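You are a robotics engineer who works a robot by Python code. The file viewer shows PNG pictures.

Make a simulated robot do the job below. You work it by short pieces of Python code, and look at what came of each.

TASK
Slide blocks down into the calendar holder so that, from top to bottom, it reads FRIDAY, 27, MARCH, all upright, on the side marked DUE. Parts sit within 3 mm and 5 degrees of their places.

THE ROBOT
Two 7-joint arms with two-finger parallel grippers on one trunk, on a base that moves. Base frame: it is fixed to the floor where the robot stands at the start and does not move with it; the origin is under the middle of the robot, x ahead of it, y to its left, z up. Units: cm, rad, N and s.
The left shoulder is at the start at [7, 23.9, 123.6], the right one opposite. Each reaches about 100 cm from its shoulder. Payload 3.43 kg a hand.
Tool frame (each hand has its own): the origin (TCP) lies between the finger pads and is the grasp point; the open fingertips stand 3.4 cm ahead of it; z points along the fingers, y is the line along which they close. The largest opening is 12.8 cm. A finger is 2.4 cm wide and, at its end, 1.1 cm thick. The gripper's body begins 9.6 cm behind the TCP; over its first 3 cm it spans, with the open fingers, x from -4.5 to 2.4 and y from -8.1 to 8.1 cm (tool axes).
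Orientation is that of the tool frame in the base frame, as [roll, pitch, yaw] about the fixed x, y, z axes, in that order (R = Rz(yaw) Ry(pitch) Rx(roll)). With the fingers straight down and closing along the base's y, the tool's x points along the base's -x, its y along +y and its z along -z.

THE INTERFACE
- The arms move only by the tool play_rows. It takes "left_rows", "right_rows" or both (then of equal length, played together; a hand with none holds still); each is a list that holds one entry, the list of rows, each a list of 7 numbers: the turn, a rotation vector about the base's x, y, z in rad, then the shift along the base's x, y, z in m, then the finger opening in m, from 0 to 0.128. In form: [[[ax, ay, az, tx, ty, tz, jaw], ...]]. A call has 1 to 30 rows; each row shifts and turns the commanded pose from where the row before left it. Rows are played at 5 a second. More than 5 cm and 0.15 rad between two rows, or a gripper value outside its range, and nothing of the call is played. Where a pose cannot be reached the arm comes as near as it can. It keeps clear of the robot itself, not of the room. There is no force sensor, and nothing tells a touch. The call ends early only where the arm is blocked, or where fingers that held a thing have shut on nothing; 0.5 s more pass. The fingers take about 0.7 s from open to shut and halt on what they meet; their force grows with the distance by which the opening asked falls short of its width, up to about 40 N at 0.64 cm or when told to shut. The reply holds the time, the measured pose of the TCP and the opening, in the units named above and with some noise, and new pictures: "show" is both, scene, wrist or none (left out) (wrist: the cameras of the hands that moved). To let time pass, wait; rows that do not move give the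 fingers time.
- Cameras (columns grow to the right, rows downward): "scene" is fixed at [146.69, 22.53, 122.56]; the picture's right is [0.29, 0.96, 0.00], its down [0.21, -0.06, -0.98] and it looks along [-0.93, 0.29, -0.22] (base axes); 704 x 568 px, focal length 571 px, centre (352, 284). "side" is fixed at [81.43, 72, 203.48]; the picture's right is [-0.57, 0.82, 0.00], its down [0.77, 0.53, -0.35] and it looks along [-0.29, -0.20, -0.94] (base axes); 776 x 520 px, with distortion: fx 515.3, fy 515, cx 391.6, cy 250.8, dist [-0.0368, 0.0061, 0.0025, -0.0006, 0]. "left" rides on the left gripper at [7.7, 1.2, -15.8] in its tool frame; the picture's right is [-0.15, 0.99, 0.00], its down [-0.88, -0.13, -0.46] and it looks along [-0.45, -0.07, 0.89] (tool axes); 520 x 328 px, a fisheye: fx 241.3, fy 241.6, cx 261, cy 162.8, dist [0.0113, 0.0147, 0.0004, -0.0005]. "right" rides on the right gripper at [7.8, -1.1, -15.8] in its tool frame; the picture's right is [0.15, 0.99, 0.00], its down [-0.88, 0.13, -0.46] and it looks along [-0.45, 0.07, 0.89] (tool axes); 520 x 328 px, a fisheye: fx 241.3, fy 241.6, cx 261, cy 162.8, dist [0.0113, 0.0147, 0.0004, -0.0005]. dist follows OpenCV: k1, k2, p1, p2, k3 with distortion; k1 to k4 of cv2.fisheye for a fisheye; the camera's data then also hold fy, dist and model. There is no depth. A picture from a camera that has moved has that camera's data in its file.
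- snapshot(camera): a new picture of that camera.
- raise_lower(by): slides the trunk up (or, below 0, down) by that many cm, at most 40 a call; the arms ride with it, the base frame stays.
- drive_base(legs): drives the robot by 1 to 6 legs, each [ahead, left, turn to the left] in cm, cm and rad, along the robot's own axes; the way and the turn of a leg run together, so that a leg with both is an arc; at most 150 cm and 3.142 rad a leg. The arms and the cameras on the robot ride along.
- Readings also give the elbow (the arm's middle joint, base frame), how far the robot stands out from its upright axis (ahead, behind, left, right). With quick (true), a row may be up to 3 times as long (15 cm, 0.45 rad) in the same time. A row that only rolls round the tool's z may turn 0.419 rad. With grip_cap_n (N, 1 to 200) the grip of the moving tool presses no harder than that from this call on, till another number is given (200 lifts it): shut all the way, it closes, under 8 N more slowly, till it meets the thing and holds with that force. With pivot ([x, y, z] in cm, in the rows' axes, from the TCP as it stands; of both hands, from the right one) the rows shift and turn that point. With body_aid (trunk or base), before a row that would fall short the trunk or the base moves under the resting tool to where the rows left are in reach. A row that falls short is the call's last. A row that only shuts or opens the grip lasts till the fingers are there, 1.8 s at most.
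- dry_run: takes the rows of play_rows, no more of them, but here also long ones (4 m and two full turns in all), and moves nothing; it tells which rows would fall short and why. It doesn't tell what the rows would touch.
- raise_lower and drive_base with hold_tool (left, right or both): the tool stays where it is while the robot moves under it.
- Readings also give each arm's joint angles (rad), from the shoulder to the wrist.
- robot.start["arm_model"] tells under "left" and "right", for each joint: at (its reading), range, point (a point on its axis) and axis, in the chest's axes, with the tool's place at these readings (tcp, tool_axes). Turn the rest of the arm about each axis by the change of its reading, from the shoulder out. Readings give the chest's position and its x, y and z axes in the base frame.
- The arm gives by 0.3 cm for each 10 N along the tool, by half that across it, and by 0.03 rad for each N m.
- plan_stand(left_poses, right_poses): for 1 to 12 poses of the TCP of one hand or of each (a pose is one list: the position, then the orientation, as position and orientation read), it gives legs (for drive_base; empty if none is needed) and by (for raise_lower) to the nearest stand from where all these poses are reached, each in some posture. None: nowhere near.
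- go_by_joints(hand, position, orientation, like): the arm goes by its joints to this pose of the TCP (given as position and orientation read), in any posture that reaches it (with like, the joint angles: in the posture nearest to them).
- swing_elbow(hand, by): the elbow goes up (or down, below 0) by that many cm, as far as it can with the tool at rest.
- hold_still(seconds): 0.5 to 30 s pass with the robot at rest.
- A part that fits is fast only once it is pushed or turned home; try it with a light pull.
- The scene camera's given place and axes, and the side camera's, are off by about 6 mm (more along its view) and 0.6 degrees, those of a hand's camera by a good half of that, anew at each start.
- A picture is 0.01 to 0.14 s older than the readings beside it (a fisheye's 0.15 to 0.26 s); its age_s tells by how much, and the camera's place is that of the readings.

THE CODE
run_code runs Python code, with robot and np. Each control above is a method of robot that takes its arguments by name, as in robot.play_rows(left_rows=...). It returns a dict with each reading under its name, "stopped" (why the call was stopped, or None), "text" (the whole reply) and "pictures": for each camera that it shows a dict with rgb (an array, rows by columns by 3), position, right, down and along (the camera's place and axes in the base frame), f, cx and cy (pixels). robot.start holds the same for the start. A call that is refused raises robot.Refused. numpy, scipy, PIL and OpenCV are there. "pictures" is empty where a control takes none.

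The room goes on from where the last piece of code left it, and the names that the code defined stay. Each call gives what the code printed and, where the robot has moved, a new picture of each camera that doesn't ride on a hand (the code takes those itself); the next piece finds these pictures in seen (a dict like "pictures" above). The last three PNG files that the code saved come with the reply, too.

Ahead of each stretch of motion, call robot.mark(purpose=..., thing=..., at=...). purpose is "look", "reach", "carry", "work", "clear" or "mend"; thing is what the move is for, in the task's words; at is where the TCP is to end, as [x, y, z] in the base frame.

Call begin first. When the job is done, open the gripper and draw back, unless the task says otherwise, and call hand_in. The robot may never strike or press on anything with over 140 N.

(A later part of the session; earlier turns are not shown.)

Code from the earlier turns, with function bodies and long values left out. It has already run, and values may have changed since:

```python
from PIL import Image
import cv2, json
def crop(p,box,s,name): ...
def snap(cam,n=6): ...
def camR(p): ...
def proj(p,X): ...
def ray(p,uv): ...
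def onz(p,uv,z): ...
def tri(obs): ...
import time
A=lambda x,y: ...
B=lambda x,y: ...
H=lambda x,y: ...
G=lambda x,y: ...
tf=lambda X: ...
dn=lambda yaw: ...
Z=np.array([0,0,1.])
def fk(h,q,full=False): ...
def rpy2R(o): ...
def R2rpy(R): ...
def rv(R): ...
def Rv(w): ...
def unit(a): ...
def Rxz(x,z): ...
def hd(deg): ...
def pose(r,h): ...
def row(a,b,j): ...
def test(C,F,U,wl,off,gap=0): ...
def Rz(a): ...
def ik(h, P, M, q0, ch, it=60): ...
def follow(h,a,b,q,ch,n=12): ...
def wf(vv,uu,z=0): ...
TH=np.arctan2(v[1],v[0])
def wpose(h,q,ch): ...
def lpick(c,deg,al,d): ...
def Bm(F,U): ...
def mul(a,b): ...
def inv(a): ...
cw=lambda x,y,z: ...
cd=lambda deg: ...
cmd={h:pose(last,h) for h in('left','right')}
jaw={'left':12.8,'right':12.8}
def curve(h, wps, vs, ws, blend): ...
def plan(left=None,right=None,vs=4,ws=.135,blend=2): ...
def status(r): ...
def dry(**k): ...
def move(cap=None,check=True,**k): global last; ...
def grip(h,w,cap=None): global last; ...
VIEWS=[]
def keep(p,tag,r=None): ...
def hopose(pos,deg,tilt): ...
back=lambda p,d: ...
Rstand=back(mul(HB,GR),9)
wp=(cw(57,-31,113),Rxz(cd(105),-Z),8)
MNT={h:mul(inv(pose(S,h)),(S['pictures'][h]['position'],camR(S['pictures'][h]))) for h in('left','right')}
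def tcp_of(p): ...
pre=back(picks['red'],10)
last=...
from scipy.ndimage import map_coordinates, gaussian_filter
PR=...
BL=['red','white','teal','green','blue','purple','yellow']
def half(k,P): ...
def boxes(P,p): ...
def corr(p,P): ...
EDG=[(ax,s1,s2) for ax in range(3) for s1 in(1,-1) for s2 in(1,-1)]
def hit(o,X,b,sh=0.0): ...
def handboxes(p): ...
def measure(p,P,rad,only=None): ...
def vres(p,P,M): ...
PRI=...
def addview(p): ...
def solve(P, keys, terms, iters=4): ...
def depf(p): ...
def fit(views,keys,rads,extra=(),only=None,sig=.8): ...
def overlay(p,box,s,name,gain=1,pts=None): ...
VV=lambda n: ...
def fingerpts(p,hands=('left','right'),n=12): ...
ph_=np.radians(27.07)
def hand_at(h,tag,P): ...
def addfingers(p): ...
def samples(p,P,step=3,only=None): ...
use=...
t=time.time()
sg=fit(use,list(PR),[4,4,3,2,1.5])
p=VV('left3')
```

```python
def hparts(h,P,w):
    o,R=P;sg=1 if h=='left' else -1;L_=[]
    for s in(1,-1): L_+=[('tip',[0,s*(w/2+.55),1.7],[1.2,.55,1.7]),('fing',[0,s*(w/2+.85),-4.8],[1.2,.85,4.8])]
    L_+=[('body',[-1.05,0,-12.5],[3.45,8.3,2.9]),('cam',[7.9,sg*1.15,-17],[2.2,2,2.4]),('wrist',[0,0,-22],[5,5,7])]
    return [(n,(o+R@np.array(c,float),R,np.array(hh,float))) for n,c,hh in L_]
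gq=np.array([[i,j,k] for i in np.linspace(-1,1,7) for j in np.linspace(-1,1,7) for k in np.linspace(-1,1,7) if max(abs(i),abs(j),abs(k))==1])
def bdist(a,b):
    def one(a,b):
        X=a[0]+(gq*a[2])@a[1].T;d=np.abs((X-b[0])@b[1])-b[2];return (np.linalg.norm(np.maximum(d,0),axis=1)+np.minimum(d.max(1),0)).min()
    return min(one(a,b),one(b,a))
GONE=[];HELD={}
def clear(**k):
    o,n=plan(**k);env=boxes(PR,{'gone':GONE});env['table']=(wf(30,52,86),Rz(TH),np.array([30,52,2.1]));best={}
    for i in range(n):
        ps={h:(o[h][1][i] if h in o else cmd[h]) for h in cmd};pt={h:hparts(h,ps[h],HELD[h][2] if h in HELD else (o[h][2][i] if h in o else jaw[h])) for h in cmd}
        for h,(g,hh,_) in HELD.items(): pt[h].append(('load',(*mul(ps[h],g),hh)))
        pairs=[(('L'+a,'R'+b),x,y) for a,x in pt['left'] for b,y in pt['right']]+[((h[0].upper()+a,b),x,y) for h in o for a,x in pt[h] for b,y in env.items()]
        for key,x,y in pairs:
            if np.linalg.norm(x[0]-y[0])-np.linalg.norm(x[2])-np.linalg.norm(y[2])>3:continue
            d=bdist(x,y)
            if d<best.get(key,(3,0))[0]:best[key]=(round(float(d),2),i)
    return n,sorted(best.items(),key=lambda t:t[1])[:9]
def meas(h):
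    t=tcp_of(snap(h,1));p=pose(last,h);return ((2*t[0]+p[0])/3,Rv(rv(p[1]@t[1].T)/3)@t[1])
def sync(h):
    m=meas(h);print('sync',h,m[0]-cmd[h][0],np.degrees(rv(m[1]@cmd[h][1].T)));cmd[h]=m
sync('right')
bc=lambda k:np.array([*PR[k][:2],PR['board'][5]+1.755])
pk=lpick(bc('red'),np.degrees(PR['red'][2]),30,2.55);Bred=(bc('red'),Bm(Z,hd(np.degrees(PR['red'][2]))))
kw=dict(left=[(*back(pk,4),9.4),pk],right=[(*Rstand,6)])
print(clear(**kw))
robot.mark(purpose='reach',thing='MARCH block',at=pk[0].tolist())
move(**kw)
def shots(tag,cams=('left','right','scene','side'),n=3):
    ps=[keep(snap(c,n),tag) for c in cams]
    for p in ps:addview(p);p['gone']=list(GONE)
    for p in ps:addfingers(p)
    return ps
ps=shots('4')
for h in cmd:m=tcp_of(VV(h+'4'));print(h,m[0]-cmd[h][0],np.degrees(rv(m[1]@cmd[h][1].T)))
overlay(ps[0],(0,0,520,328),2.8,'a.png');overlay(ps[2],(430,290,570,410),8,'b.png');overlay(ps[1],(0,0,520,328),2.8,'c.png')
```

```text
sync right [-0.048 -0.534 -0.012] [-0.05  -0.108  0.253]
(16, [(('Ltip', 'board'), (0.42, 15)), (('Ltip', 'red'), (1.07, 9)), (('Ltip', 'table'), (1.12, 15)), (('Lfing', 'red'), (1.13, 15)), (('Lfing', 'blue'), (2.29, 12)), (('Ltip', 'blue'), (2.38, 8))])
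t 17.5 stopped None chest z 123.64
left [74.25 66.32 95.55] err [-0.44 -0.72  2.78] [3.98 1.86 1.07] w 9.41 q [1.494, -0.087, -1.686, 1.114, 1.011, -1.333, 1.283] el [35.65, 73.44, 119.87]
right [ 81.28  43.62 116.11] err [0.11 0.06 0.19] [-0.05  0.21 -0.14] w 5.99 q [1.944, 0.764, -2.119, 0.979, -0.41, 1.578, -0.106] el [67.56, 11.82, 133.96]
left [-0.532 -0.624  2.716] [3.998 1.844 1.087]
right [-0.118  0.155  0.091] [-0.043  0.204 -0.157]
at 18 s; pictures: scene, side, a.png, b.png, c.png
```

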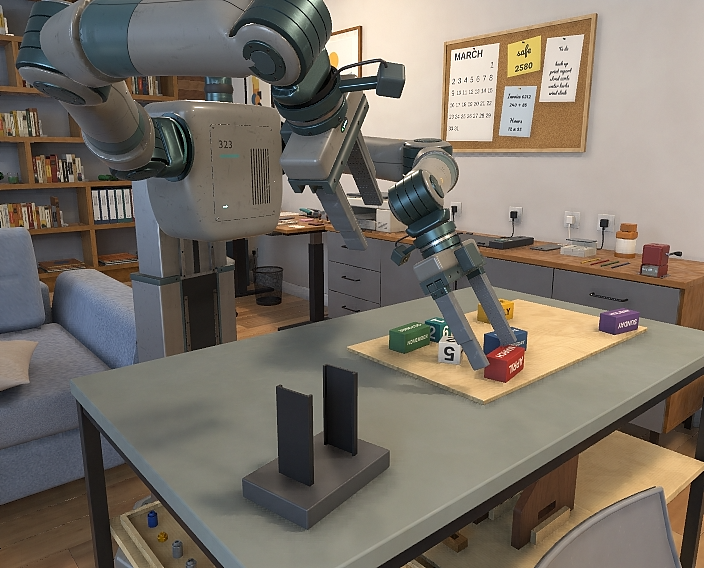

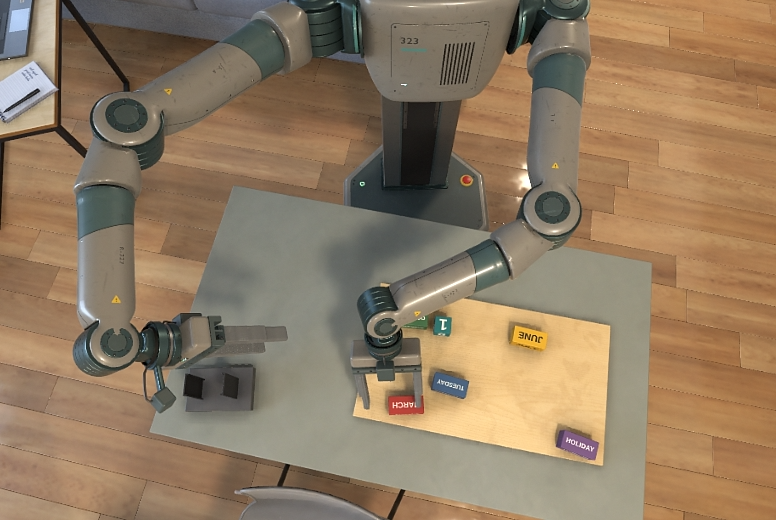

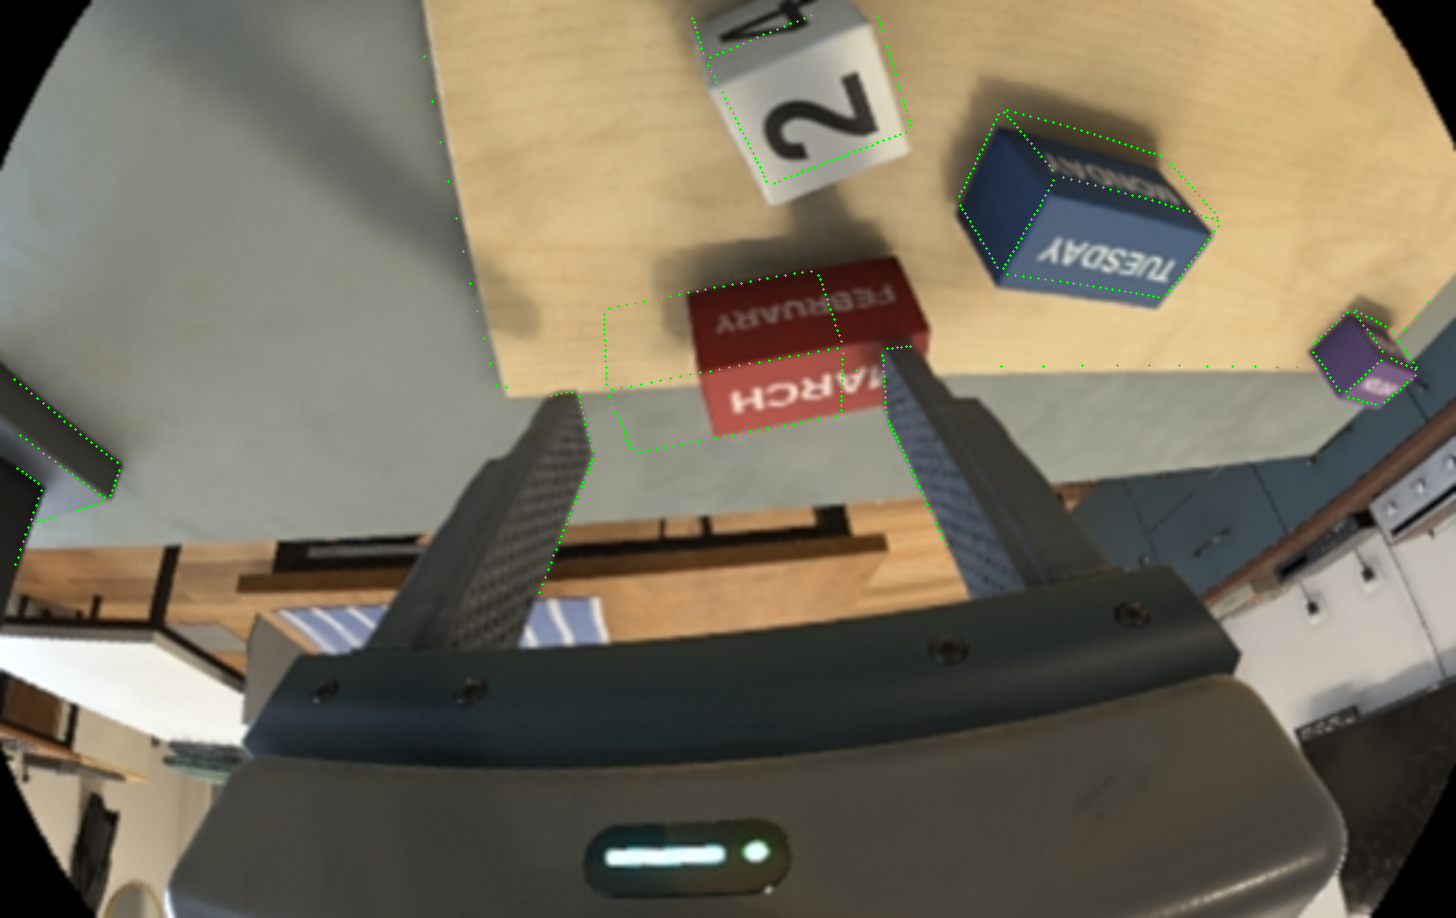

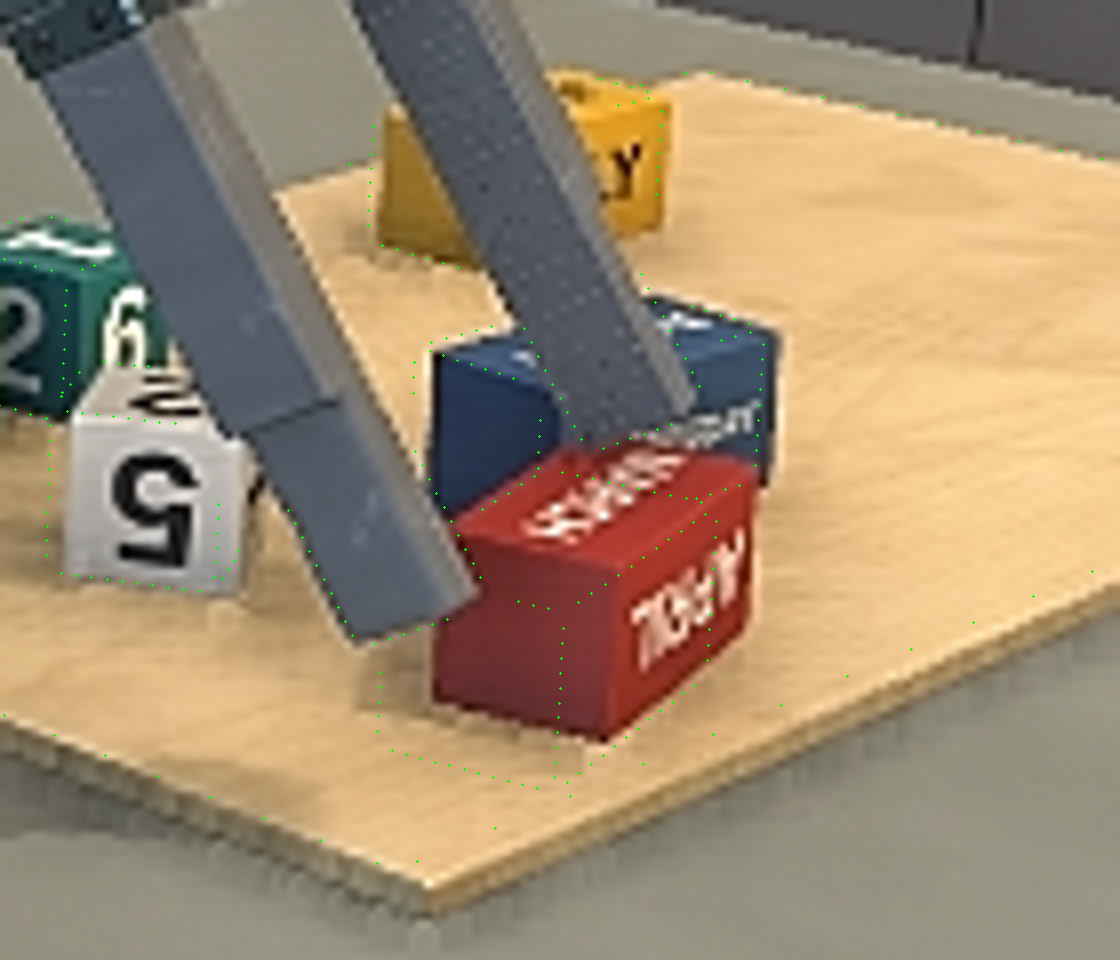

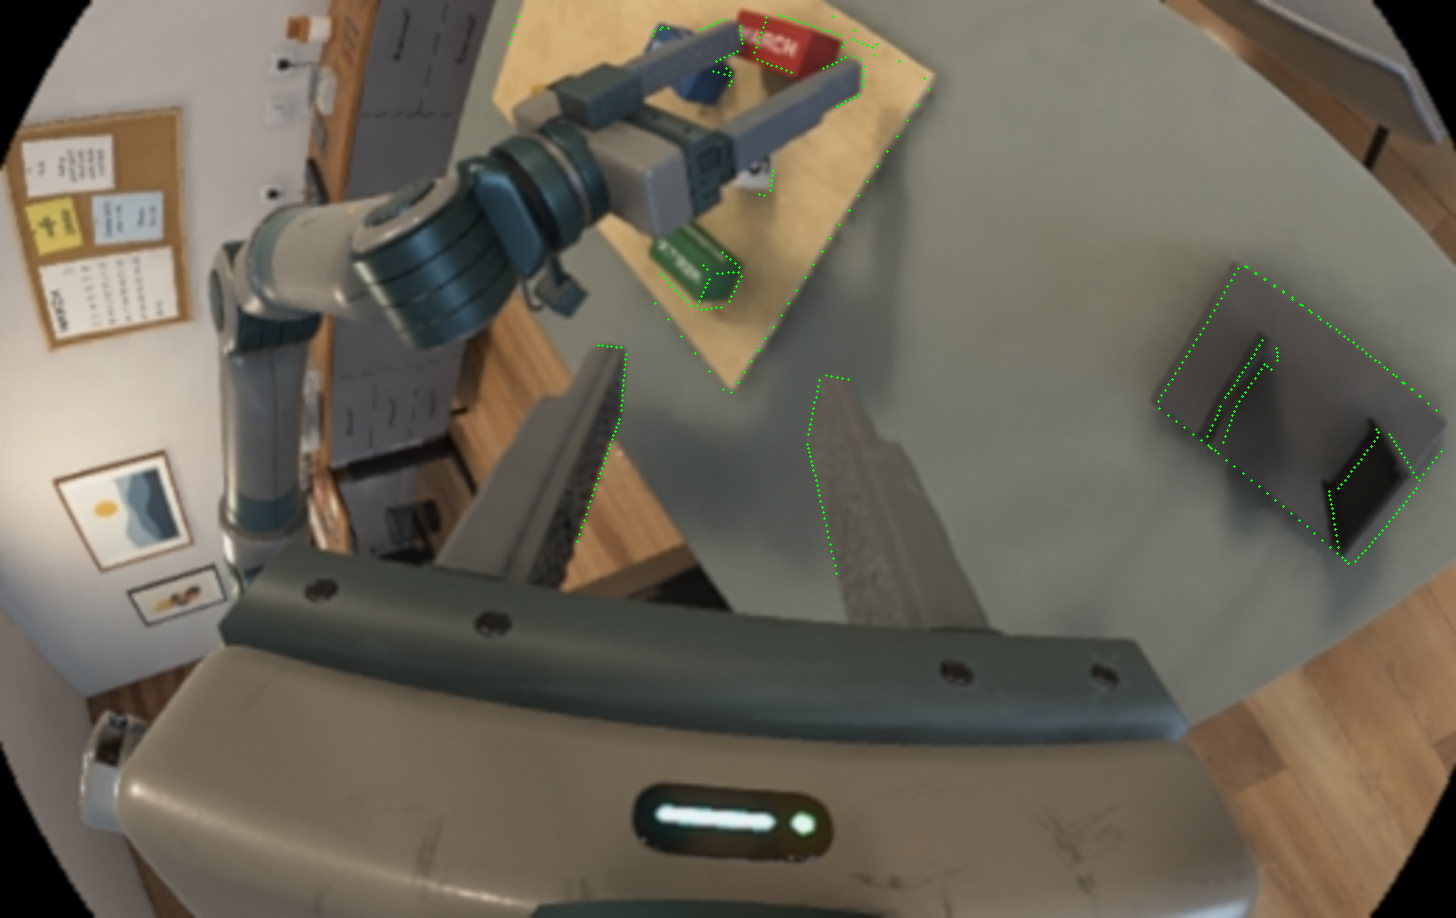

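```python
print(last['text'])
print(cmd['left'])
c0=dict(cmd);j0=dict(jaw)
cmd['left']=pre;jaw['left']=12.8
o,n=plan(left=[(*back(pk,4),9.4),pk]);print(np.array(o['left'][0]))
cmd.update(c0);jaw.update(j0)
a=VV('side3')['f32'];b=VV('side4')['f32']
Image.fromarray(((a+b)/2).astype(np.uint8)).resize((1552,1040)).save('a.png')
a=VV('scene3')['f32'];b=VV('scene4')['f32']
Image.fromarray(((a+b)/2).astype(np.uint8)).resize((1408,1136)).save('b.png')
```

```text
time: 17.5
left_position: [74.25, 66.32, 95.55]
left_orientation: [3.054, 0.536, -2.555]
left_width: 9.41
left_joint angles: [1.494, -0.087, -1.686, 1.114, 1.011, -1.333, 1.283]
left_elbow: [35.65, 73.44, 119.87]
right_position: [81.28, 43.62, 116.11]
right_orientation: [-2.354, 0.003, 0.844]
right_width: 5.99
right_joint angles: [1.944, 0.764, -2.119, 0.979, -0.41, 1.578, -0.106]
right_elbow: [67.56, 11.82, 133.96]
left joints allow a turn about the tool's z of: [4.363, -2.269]
right joints allow a turn about the tool's z of: [3.316, -3.142]
trunk travel left (down, up): [-71.6, 22.4]
robot x, y, heading: [5.9, 30.79, 0.637]
stands out: [80.5, 29.9, 30.2, 60.0]
chest position: [6.01, 30.38, 123.64]
chest axes: [[0.8041, 0.5945, 0.0029], [-0.5945, 0.8041, 0.0017], [-0.0013, -0.003, 1.0]]
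(array([74.69 , 67.04 , 92.767]), array([[-0.709, -0.575,  0.409],
       [-0.498,  0.818,  0.287],
       [-0.5  ,  0.   , -0.866]]))
[[ 0.     0.     0.001  0.004  0.002 -0.008  0.123]
 [-0.     0.     0.004  0.011  0.004 -0.023  0.11 ]
 [ 0.    -0.     0.004  0.015  0.008 -0.032  0.098]
 [-0.     0.     0.001  0.011  0.007 -0.023  0.094]
 [ 0.     0.     0.     0.004  0.003 -0.008  0.094]]
at 18 s; pictures: a.png, b.png
```

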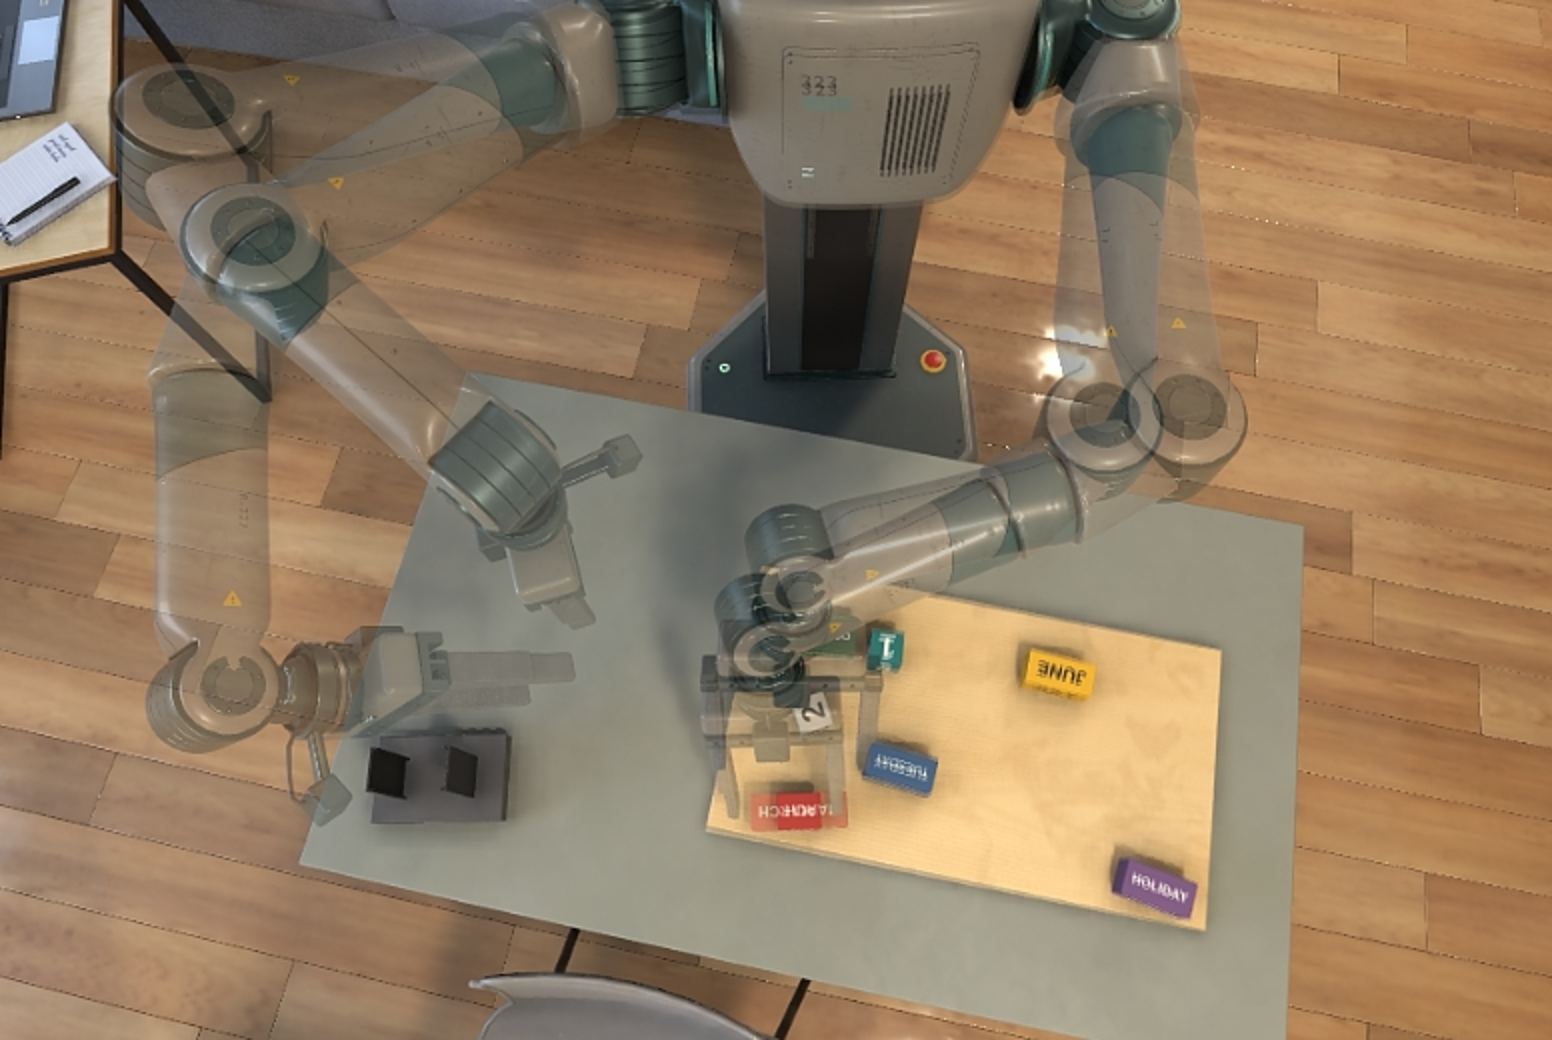

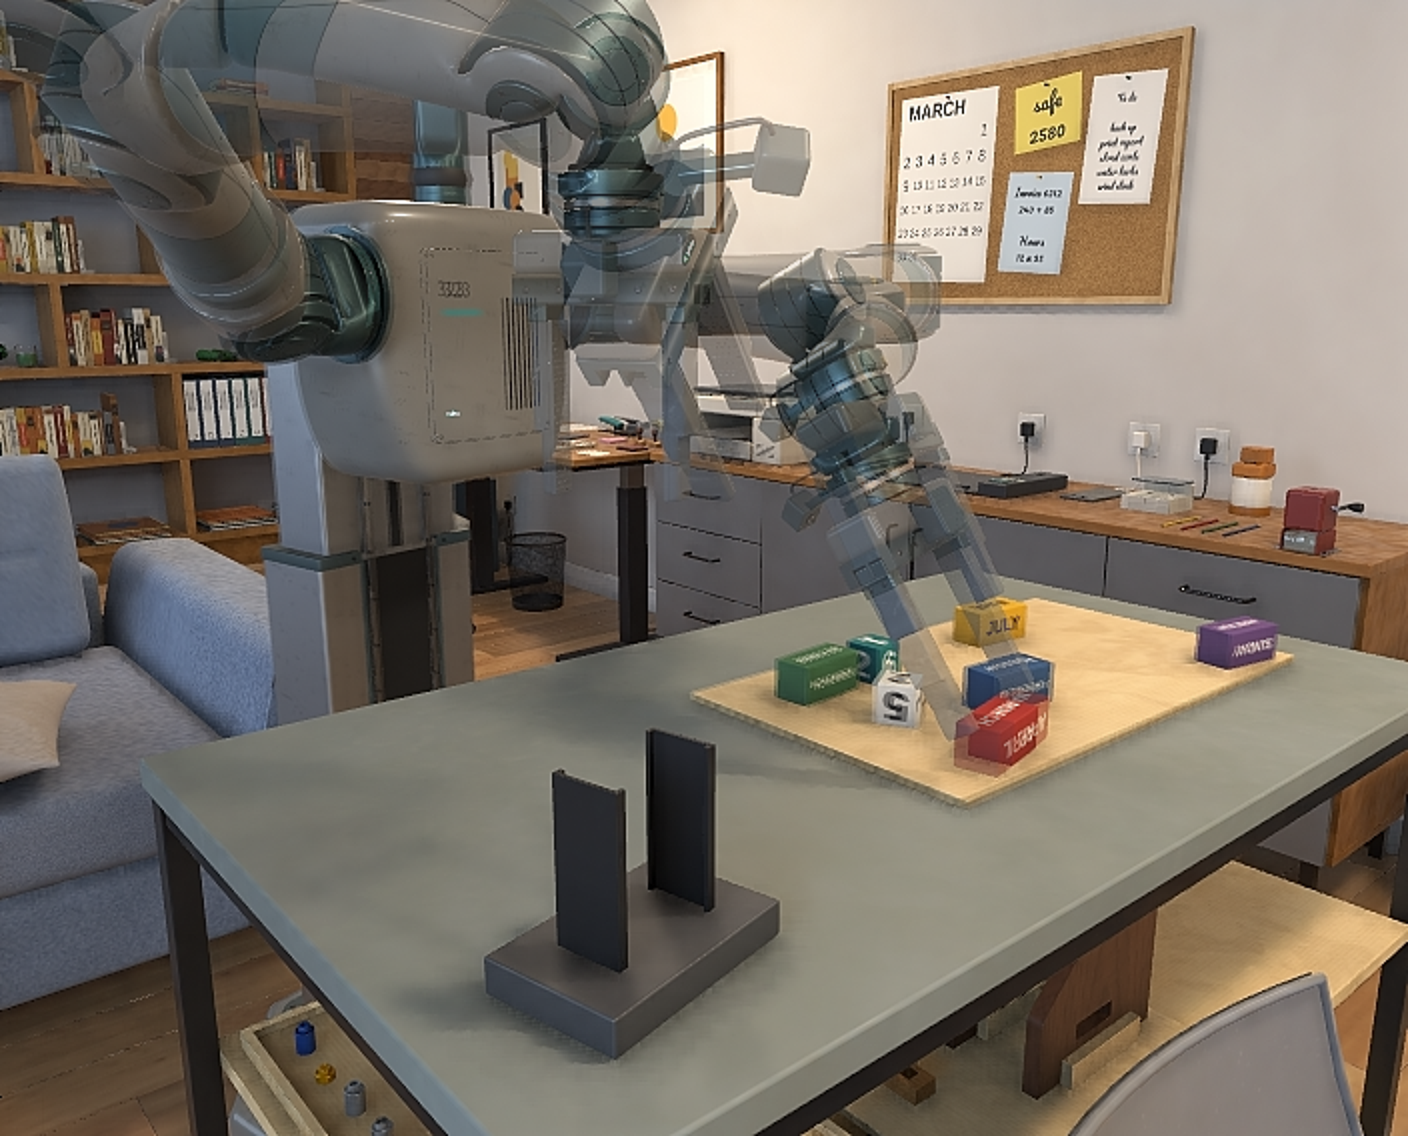

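```python
c0=dict(cmd);j0=dict(jaw)
cmd['left']=pre;jaw['left']=12.8;cmd['right']=(wp[0]+[-.048,-.534,0],wp[1]);jaw['right']=8
o,n=plan(**kw);print(np.c_[np.array(o['left'][0]),np.array(o['right'][0])])
cmd.update(c0);jaw.update(j0)
robot.mark(purpose='mend',thing='MARCH block',at=back(pk,5.5)[0].tolist())
move(left=[back(pk,5.5)],vs=2,check=False)
print(last['text'])
ps=shots('5')
for h in cmd:m=tcp_of(VV(h+'5'));print(h,m[0]-cmd[h][0],np.degrees(rv(m[1]@cmd[h][1].T)))
overlay(ps[0],(0,0,520,328),2.8,'a.png')
```

```text
[[-0.     0.     0.     0.     0.    -0.001  0.128 -0.001  0.015 -0.027  0.002  0.001  0.001  0.08 ]
 [-0.     0.     0.     0.001  0.    -0.002  0.128 -0.004  0.045 -0.079  0.006  0.002  0.002  0.08 ]
 [ 0.    -0.     0.001  0.002  0.001 -0.004  0.124 -0.005  0.062 -0.11   0.008  0.003  0.002  0.08 ]
 [-0.     0.     0.001  0.002  0.001 -0.005  0.124 -0.005  0.063 -0.11   0.008  0.003  0.002  0.076]
 [-0.    -0.     0.001  0.003  0.001 -0.007  0.117 -0.005  0.063 -0.11   0.008  0.003  0.002  0.076]
 [ 0.    -0.     0.001  0.004  0.002 -0.008  0.112 -0.005  0.063 -0.11   0.008  0.003  0.002  0.076]
 [-0.     0.     0.001  0.004  0.002 -0.01   0.107 -0.005  0.063 -0.11   0.008  0.003  0.002  0.071]
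 [-0.     0.     0.001  0.005  0.002 -0.01   0.103 -0.005  0.063 -0.11   0.008  0.003  0.002  0.071]
 [ 0.    -0.     0.001  0.005  0.003 -0.01   0.103 -0.005  0.063 -0.11   0.008  0.003  0.002  0.071]
 [-0.     0.     0.001  0.004  0.003 -0.01   0.094 -0.005  0.063 -0.11   0.008  0.003  0.002  0.067]
 [ 0.    -0.     0.001  0.004  0.002 -0.008  0.094 -0.005  0.063 -0.11   0.008  0.003  0.002  0.067]
 [-0.     0.     0.     0.003  0.002 -0.007  0.094 -0.005  0.063 -0.11   0.008  0.003  0.002  0.067]
 [-0.     0.     0.     0.002  0.002 -0.005  0.094 -0.005  0.063 -0.11   0.008  0.003  0.002  0.06 ]
 [ 0.     0.     0.     0.002  0.001 -0.004  0.094 -0.005  0.062 -0.11   0.008  0.003  0.002  0.06 ]
 [ 0.     0.     0.     0.001  0.001 -0.002  0.094 -0.004  0.045 -0.079  0.006  0.002  0.002  0.06 ]
 [ 0.     0.     0.     0.     0.    -0.001  0.094 -0.001  0.015 -0.027  0.002  0.001  0.001  0.06 ]]
t 19.0 stopped None chest z 123.58
left [72.63 65.41 97.51] err [ 0.19 -0.05 -0.02] [0.09 0.18 0.07] w 9.41 q [1.517, -0.007, -1.634, 1.295, 1.019, -1.361, 1.356] el [34.22, 76.5, 121.3]
right [ 81.69  43.89 115.9 ] err [ 0.52  0.33 -0.02] [-0.3   0.36 -0.2 ] w 5.99 q [1.958, 0.777, -2.119, 1.004, -0.414, 1.569, -0.099] el [67.44, 11.15, 134.41]
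time: 19.0
left_position: [72.63, 65.41, 97.51]
left_orientation: [3.138, 0.522, -2.53]
left_width: 9.41
left_joint angles: [1.517, -0.007, -1.634, 1.295, 1.019, -1.361, 1.356]
left_elbow: [34.22, 76.5, 121.3]
right_position: [81.69, 43.89, 115.9]
right_orientation: [-2.355, 0.008, 0.843]
right_width: 5.99
right_joint angles: [1.958, 0.777, -2.119, 1.004, -0.414, 1.569, -0.099]
right_elbow: [67.44, 11.15, 134.41]
left joints allow a turn about the tool's z of: [4.363, -2.269]
trunk travel left (down, up): [-71.6, 22.4]
robot x, y, heading: [5.89, 30.79, 0.637]
stands out: [81.1, 29.9, 29.9, 60.5]
chest position: [6.77, 31.04, 123.58]
chest axes: [[0.8041, 0.5945, -0.0052], [-0.5945, 0.8041, 0.002], [0.0053, 0.0015, 1.0]]
left [ 0.023 -0.071  0.152] [0.095 0.131 0.054]
right [0.247 0.349 0.047] [-0.16   0.373 -0.196]
at 19 s; pictures: scene, side, a.png
```

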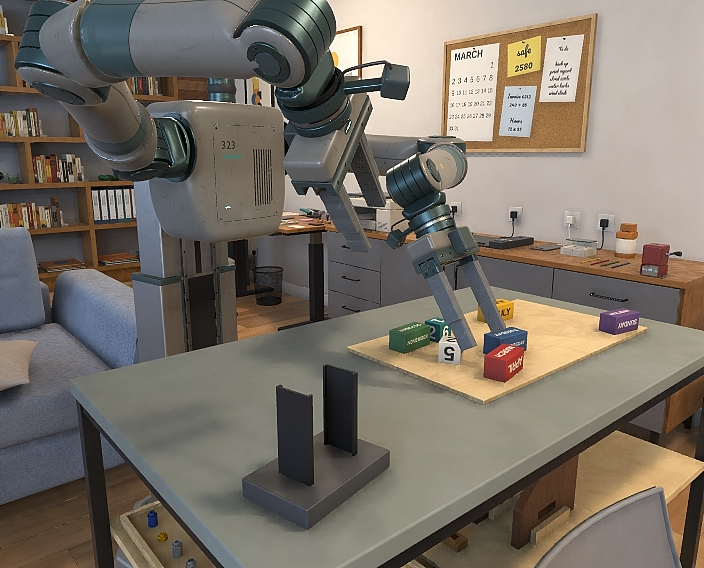

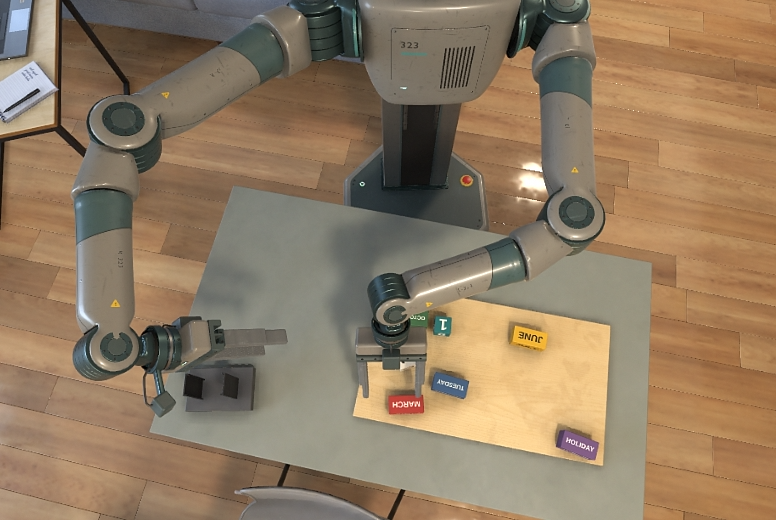

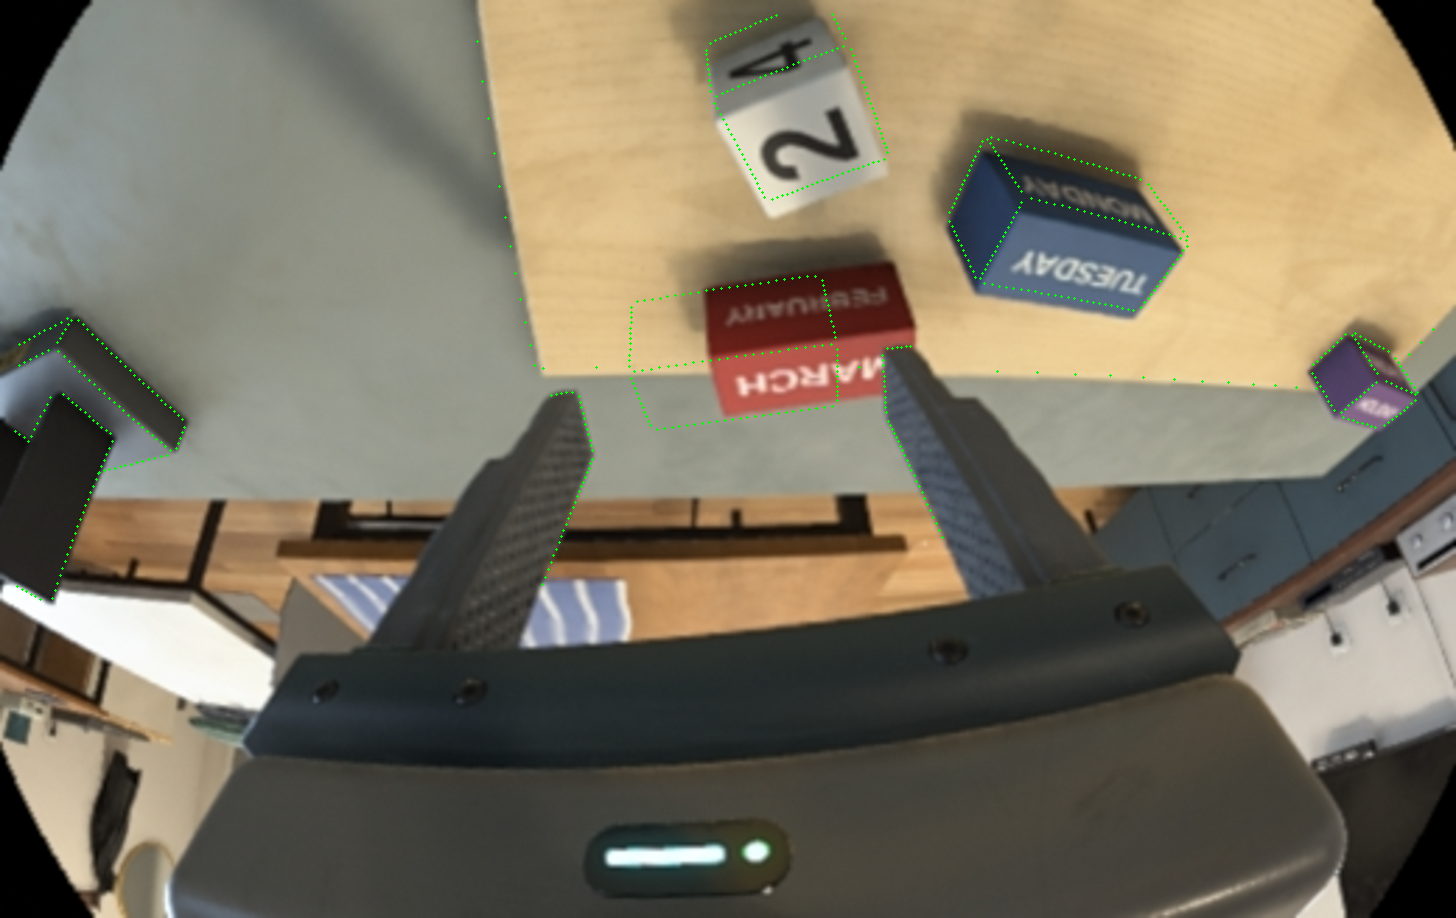

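```python
for p in VIEWS: p['old']=p['tag'] in '0123'
PR['board_0']=PR['board'][:3].copy()
for k in BL:PR[k+'_0']=PR[k].copy()
_boxes=boxes
def boxes(P,p):
    if p.get('old'):
        P=dict(P);P['board']=np.r_[P['board_0'],P['board'][3:]]
        for k in BL:P[k]=P[k+'_0']
    return _boxes(P,p)
for k in BL+['board']:PR[k][:2]+=[.5,.3] if k not in('purple','yellow') else [.3,.2]
PR['red'][:2]=PR['red_0'][:2]+2.85*hd(125)[:2]
PR['pp']=np.zeros(4);PRI['pp']=(np.zeros(4),[.5]*4)
_corr=corr
def corr(p,P):
    q=_corr(p,P)
    if p['cam'] in MNT: i=0 if p['cam']=='left' else 2;q['cx']+=P['pp'][i];q['cy']+=P['pp'][i+1]
    return q
for t_ in '45':
    VV('side'+t_)['skip']=['hbase','wall','lip','green','white','board'];VV('scene'+t_)['skip']=['hbase','wall','lip'];VV('right'+t_)['skip']=['yellow','teal','purple','blue']
use+=[VV(n) for n in('left4','right4','left5','right5','scene5','side5')]
sg=fit(use[-6:],BL+['board'],[7,6,5,4,3])
sg=fit(use,list(PR),[3,2,1.5,1.5])
for k in PR:print(k,PR[k],sg[k])
overlay(VV('left5'),(0,0,520,228),2.8,'a.png');overlay(VV('scene5'),(290,170,660,420),4,'b.png');overlay(VV('right5'),(390,70,520,220),8,'c.png',1.6)
```

```text
[('left4', 499, 0.27), ('right4', 227, 0.28), ('left5', 532, 0.22), ('right5', 253, 0.7), ('scene5', 363, 0.34), ('side5', 258, 0.27)]
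[('scene0', 747, 0.16), ('side0', 534, 0.19), ('left0', 334, 0.12), ('right0', 197, 0.11), ('left1', 258, 0.16), ('right1', 91, 0.11), ('right2', 178, 0.11), ('left3', 570, 0.11), ('right3', 110, 0.12), ('scene1', 40, 0.41), ('scene3', 68, 0.2), ('side1', 31, 0.38), ('side3', 22, 0.28), ('left4', 498, 0.16), ('right4', 262, 0.13), ('left5', 535, 0.09), ('right5', 259, 0.11), ('scene5', 361, 0.16), ('side5', 243, 0.18)]
scene [ 0.116  0.307 -0.557 -0.004 -0.    -0.001] [0.046 0.06  0.058 0.001 0.    0.001]
side [-0.077 -0.245  0.692 -0.003 -0.003  0.002] [0.155 0.141 0.073 0.001 0.001 0.   ]
left [ 0.119 -0.038 -0.266  0.001 -0.007 -0.002] [0.019 0.031 0.034 0.002 0.002 0.001]
right [ 0.353  0.185 -0.655 -0.001  0.002  0.001] [0.024 0.029 0.041 0.002 0.002 0.001]
board [57.738 80.094  0.406 29.671 52.699 88.873] [0.048 0.045 0.002 0.055 0.055 0.035]
size [3.489 7.153 3.508] [0.009 0.017 0.009]
holder [93.637 35.31   0.627 90.139] [0.033 0.023 0.002 0.039]
hdim [ 8.887 13.924  2.042  4.2    7.955  9.546  0.218  0.685] [0.03  0.033 0.029 0.023 0.029 0.026 0.022 0.028]
red [73.922 69.861  0.628] [0.029 0.027 0.006]
white [66.21  64.619  0.914] [0.028 0.027 0.006]
teal [56.015 67.507  0.518] [0.086 0.077 0.047]
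green [57.984 60.65   0.499] [0.076 0.054 0.017]
blue [65.399 75.356  0.322] [0.029 0.033 0.004]
purple [ 60.722 103.367   0.238] [0.042 0.057 0.007]
yellow [47.256 84.26   0.348] [0.057 0.056 0.018]
v_left0 [ 0.017  0.057 -0.017  0.001 -0.     0.001] [0.051 0.048 0.05  0.001 0.001 0.001]
v_right0 [ 0.007  0.006  0.014  0.    -0.001 -0.   ] [0.054 0.057 0.057 0.001 0.001 0.001]
v_left1 [ 0.02  -0.025  0.035 -0.001 -0.001 -0.   ] [0.057 0.056 0.057 0.001 0.001 0.001]
v_right1 [ 0.036  0.004 -0.007 -0.    -0.    -0.001] [0.05  0.058 0.054 0.001 0.001 0.001]
v_right2 [-0.123 -0.031 -0.066 -0.002  0.004  0.002] [0.048 0.05  0.053 0.001 0.001 0.001]
v_left3 [-0.069 -0.022 -0.075 -0.001  0.002 -0.001] [0.036 0.033 0.036 0.001 0.001 0.001]
v_right3 [ 0.027 -0.003  0.003 -0.    -0.001 -0.   ] [0.048 0.049 0.056 0.001 0.001 0.001]
fing [1.144 1.032 3.368 0.065] [0.008 0.02  0.025 0.008]
v_left4 [-0.045 -0.077 -0.011 -0.001  0.001 -0.   ] [0.033 0.03  0.032 0.001 0.001 0.001]
v_right4 [ 0.06  -0.108  0.095 -0.002 -0.     0.001] [0.044 0.043 0.045 0.001 0.001 0.001]
v_left5 [-0.027 -0.078  0.007  0.    -0.    -0.001] [0.034 0.031 0.033 0.001 0.001 0.001]
v_right5 [ 0.067 -0.007 -0.014 -0.    -0.001 -0.001] [0.043 0.043 0.044 0.001 0.001 0.001]
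board_0 [57.363 79.91   0.401] [0.04  0.036 0.001]
red_0 [75.652 67.81   0.612] [0.031 0.027 0.007]
white_0 [65.693 64.402  0.905] [0.029 0.027 0.011]
teal_0 [55.071 67.089  0.487] [0.047 0.039 0.024]
green_0 [57.428 60.485  0.482] [0.04  0.035 0.011]
blue_0 [64.924 75.179  0.318] [0.032 0.038 0.008]
purple_0 [ 60.473 103.197   0.229] [0.041 0.055 0.01 ]
yellow_0 [46.886 84.182  0.346] [0.043 0.046 0.01 ]
pp [ 0.188  0.375  0.254 -0.176] [0.452 0.333 0.442 0.44 ]
at 19 s; pictures: a.png, b.png, c.png
```

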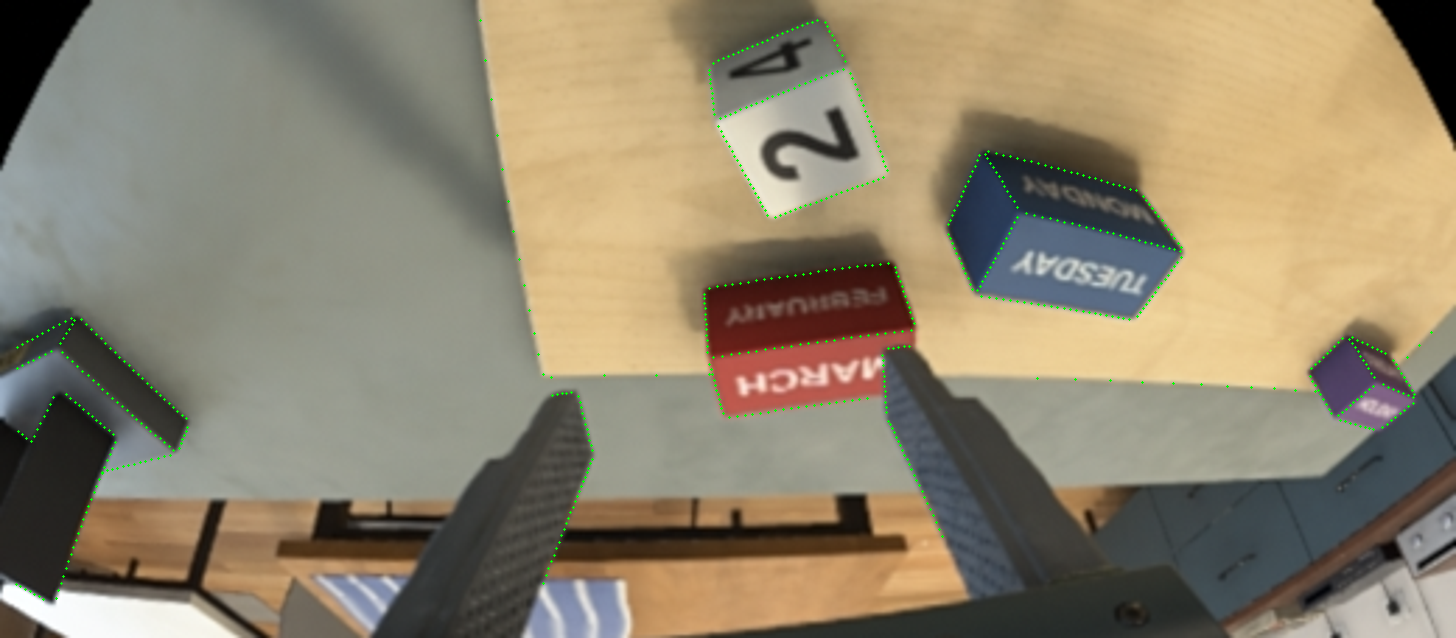

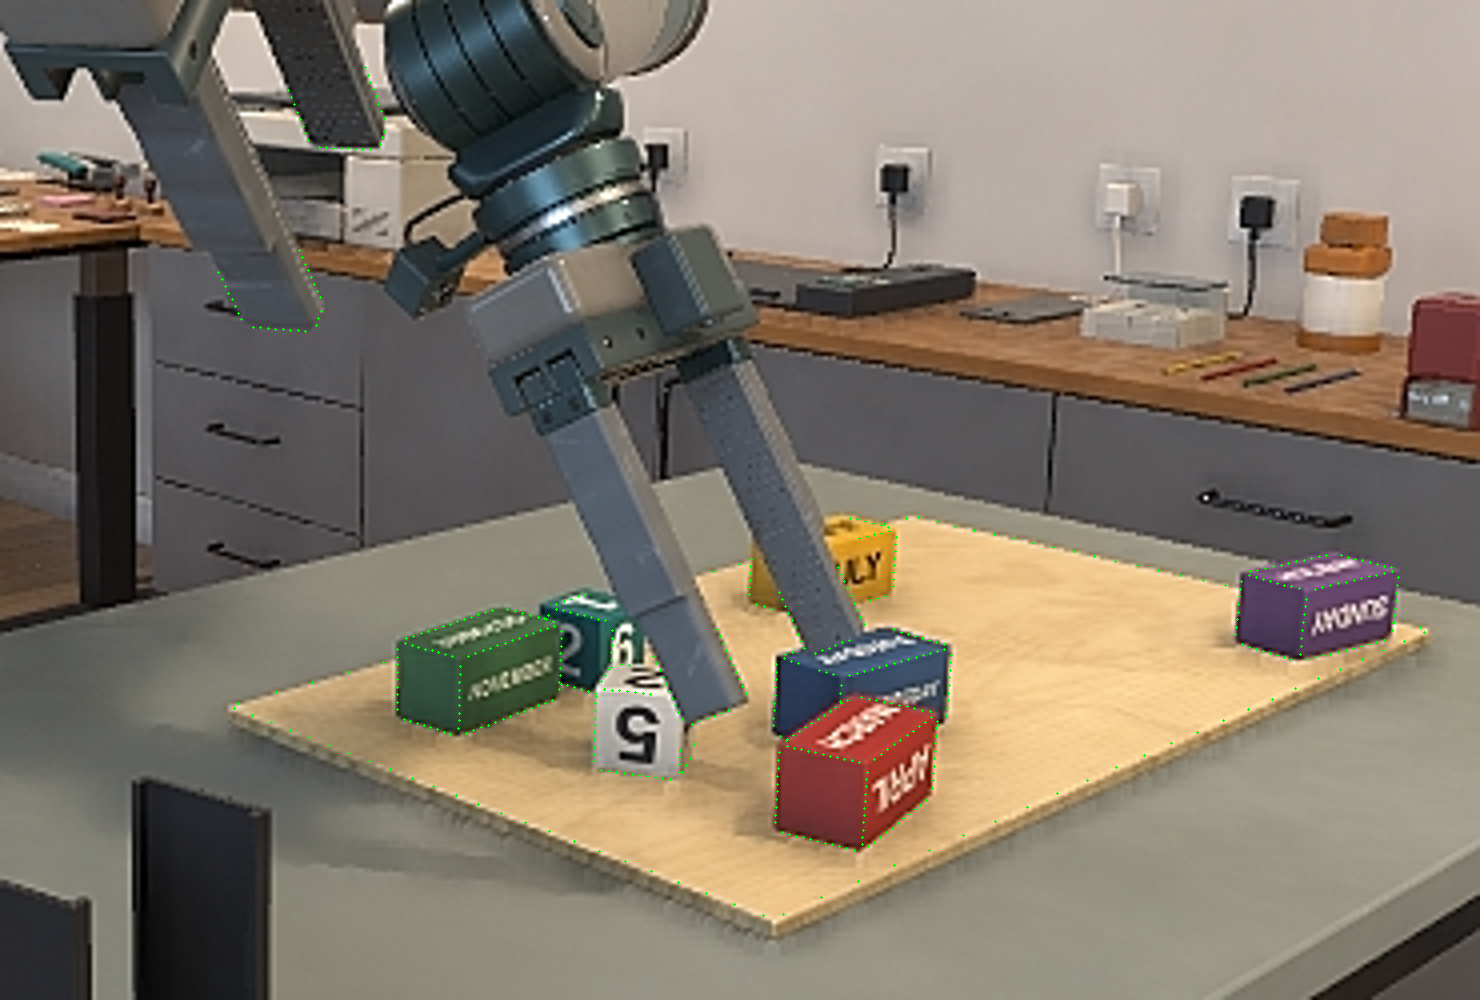

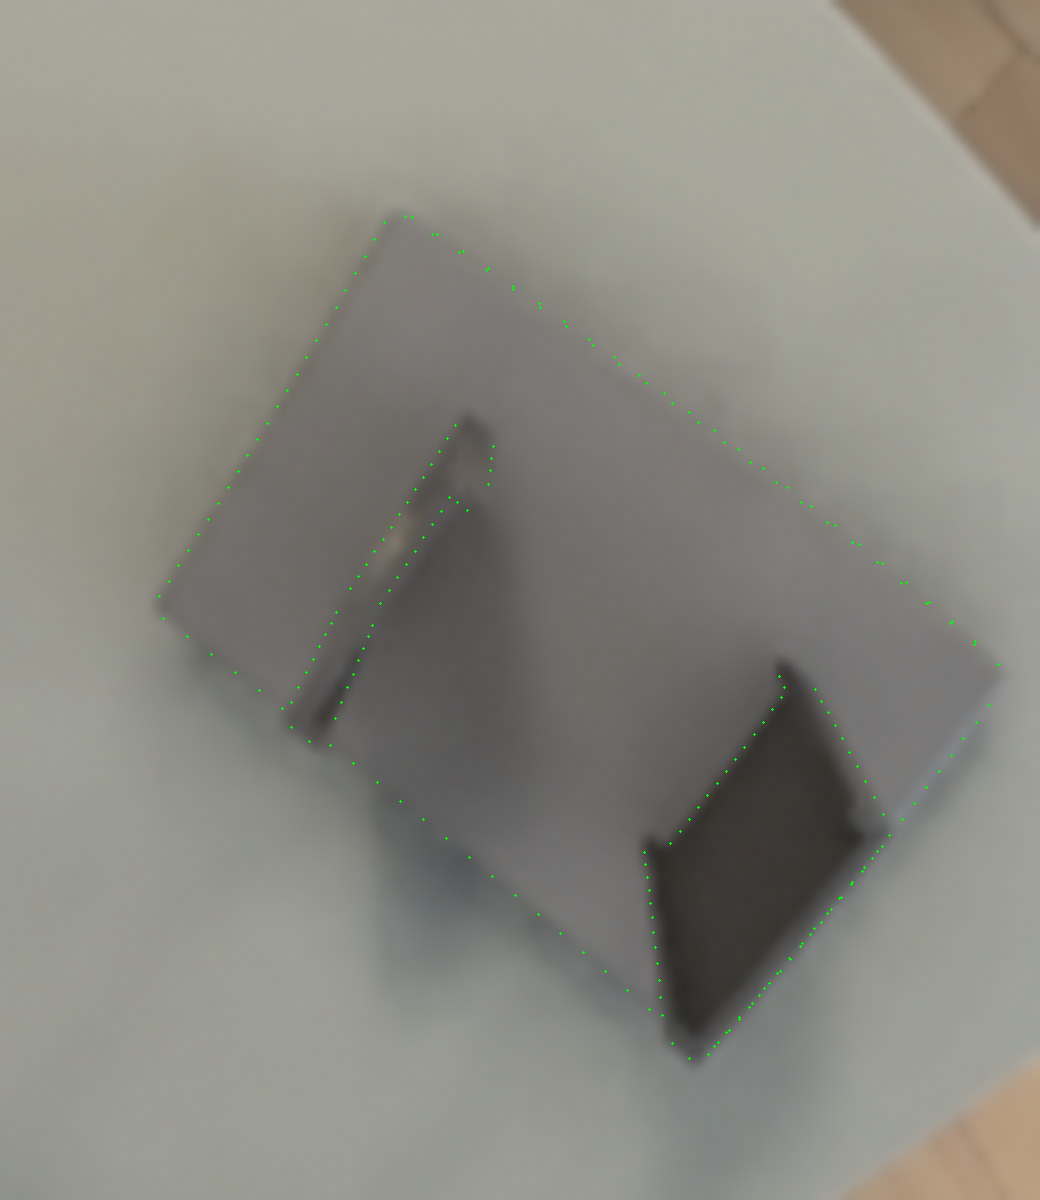

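```python
pk=lpick(bc('red'),np.degrees(PR['red'][2]),30,2.55);Bred=(bc('red'),Bm(Z,hd(np.degrees(PR['red'][2]))))
kw=dict(left=[(pk[0]+Z*4.4-hd(36)*1.2,pk[1]),pk],vs=1.3)
c=clear(**kw);print(c)
assert all(d[0]>.35 for k,d in c[1])
robot.mark(purpose='mend',thing='MARCH block',at=pk[0].tolist())
move(**kw)
ps=shots('6')
for h in cmd:m=tcp_of(VV(h+'6'));print(h,m[0]-cmd[h][0],np.degrees(rv(m[1]@cmd[h][1].T)))
overlay(ps[0],(0,0,520,328),2.8,'a.png');overlay(ps[2],(430,290,570,410),8,'b.png')
```

```text
(8, [(('Lfing', 'blue'), (0.39, 7)), (('Ltip', 'board'), (0.42, 7)), (('Ltip', 'blue'), (0.6, 6)), (('Ltip', 'red'), (1.12, 4)), (('Lfing', 'red'), (1.14, 7)), (('Ltip', 'table'), (1.19, 7))])
t 21.0 stopped None chest z 123.61
left [73.02 69.06 92.88] err [ 0.13 -0.05  0.04] [0.17 0.24 0.09] w 9.41 q [1.454, 0.017, -1.665, 1.22, 0.981, -1.279, 1.316] el [33.31, 77.5, 118.17]
right [ 81.65  43.88 115.89] err [ 0.48  0.32 -0.03] [-0.09  0.25 -0.25] w 5.99 q [1.957, 0.777, -2.119, 1.005, -0.414, 1.567, -0.099] el [67.48, 10.98, 134.21]
left [-0.039  0.021  0.102] [ 0.274  0.307 -0.003]
right [0.213 0.34  0.031] [-0.153  0.345 -0.193]
at 21 s; pictures: scene, side, a.png, b.png
```

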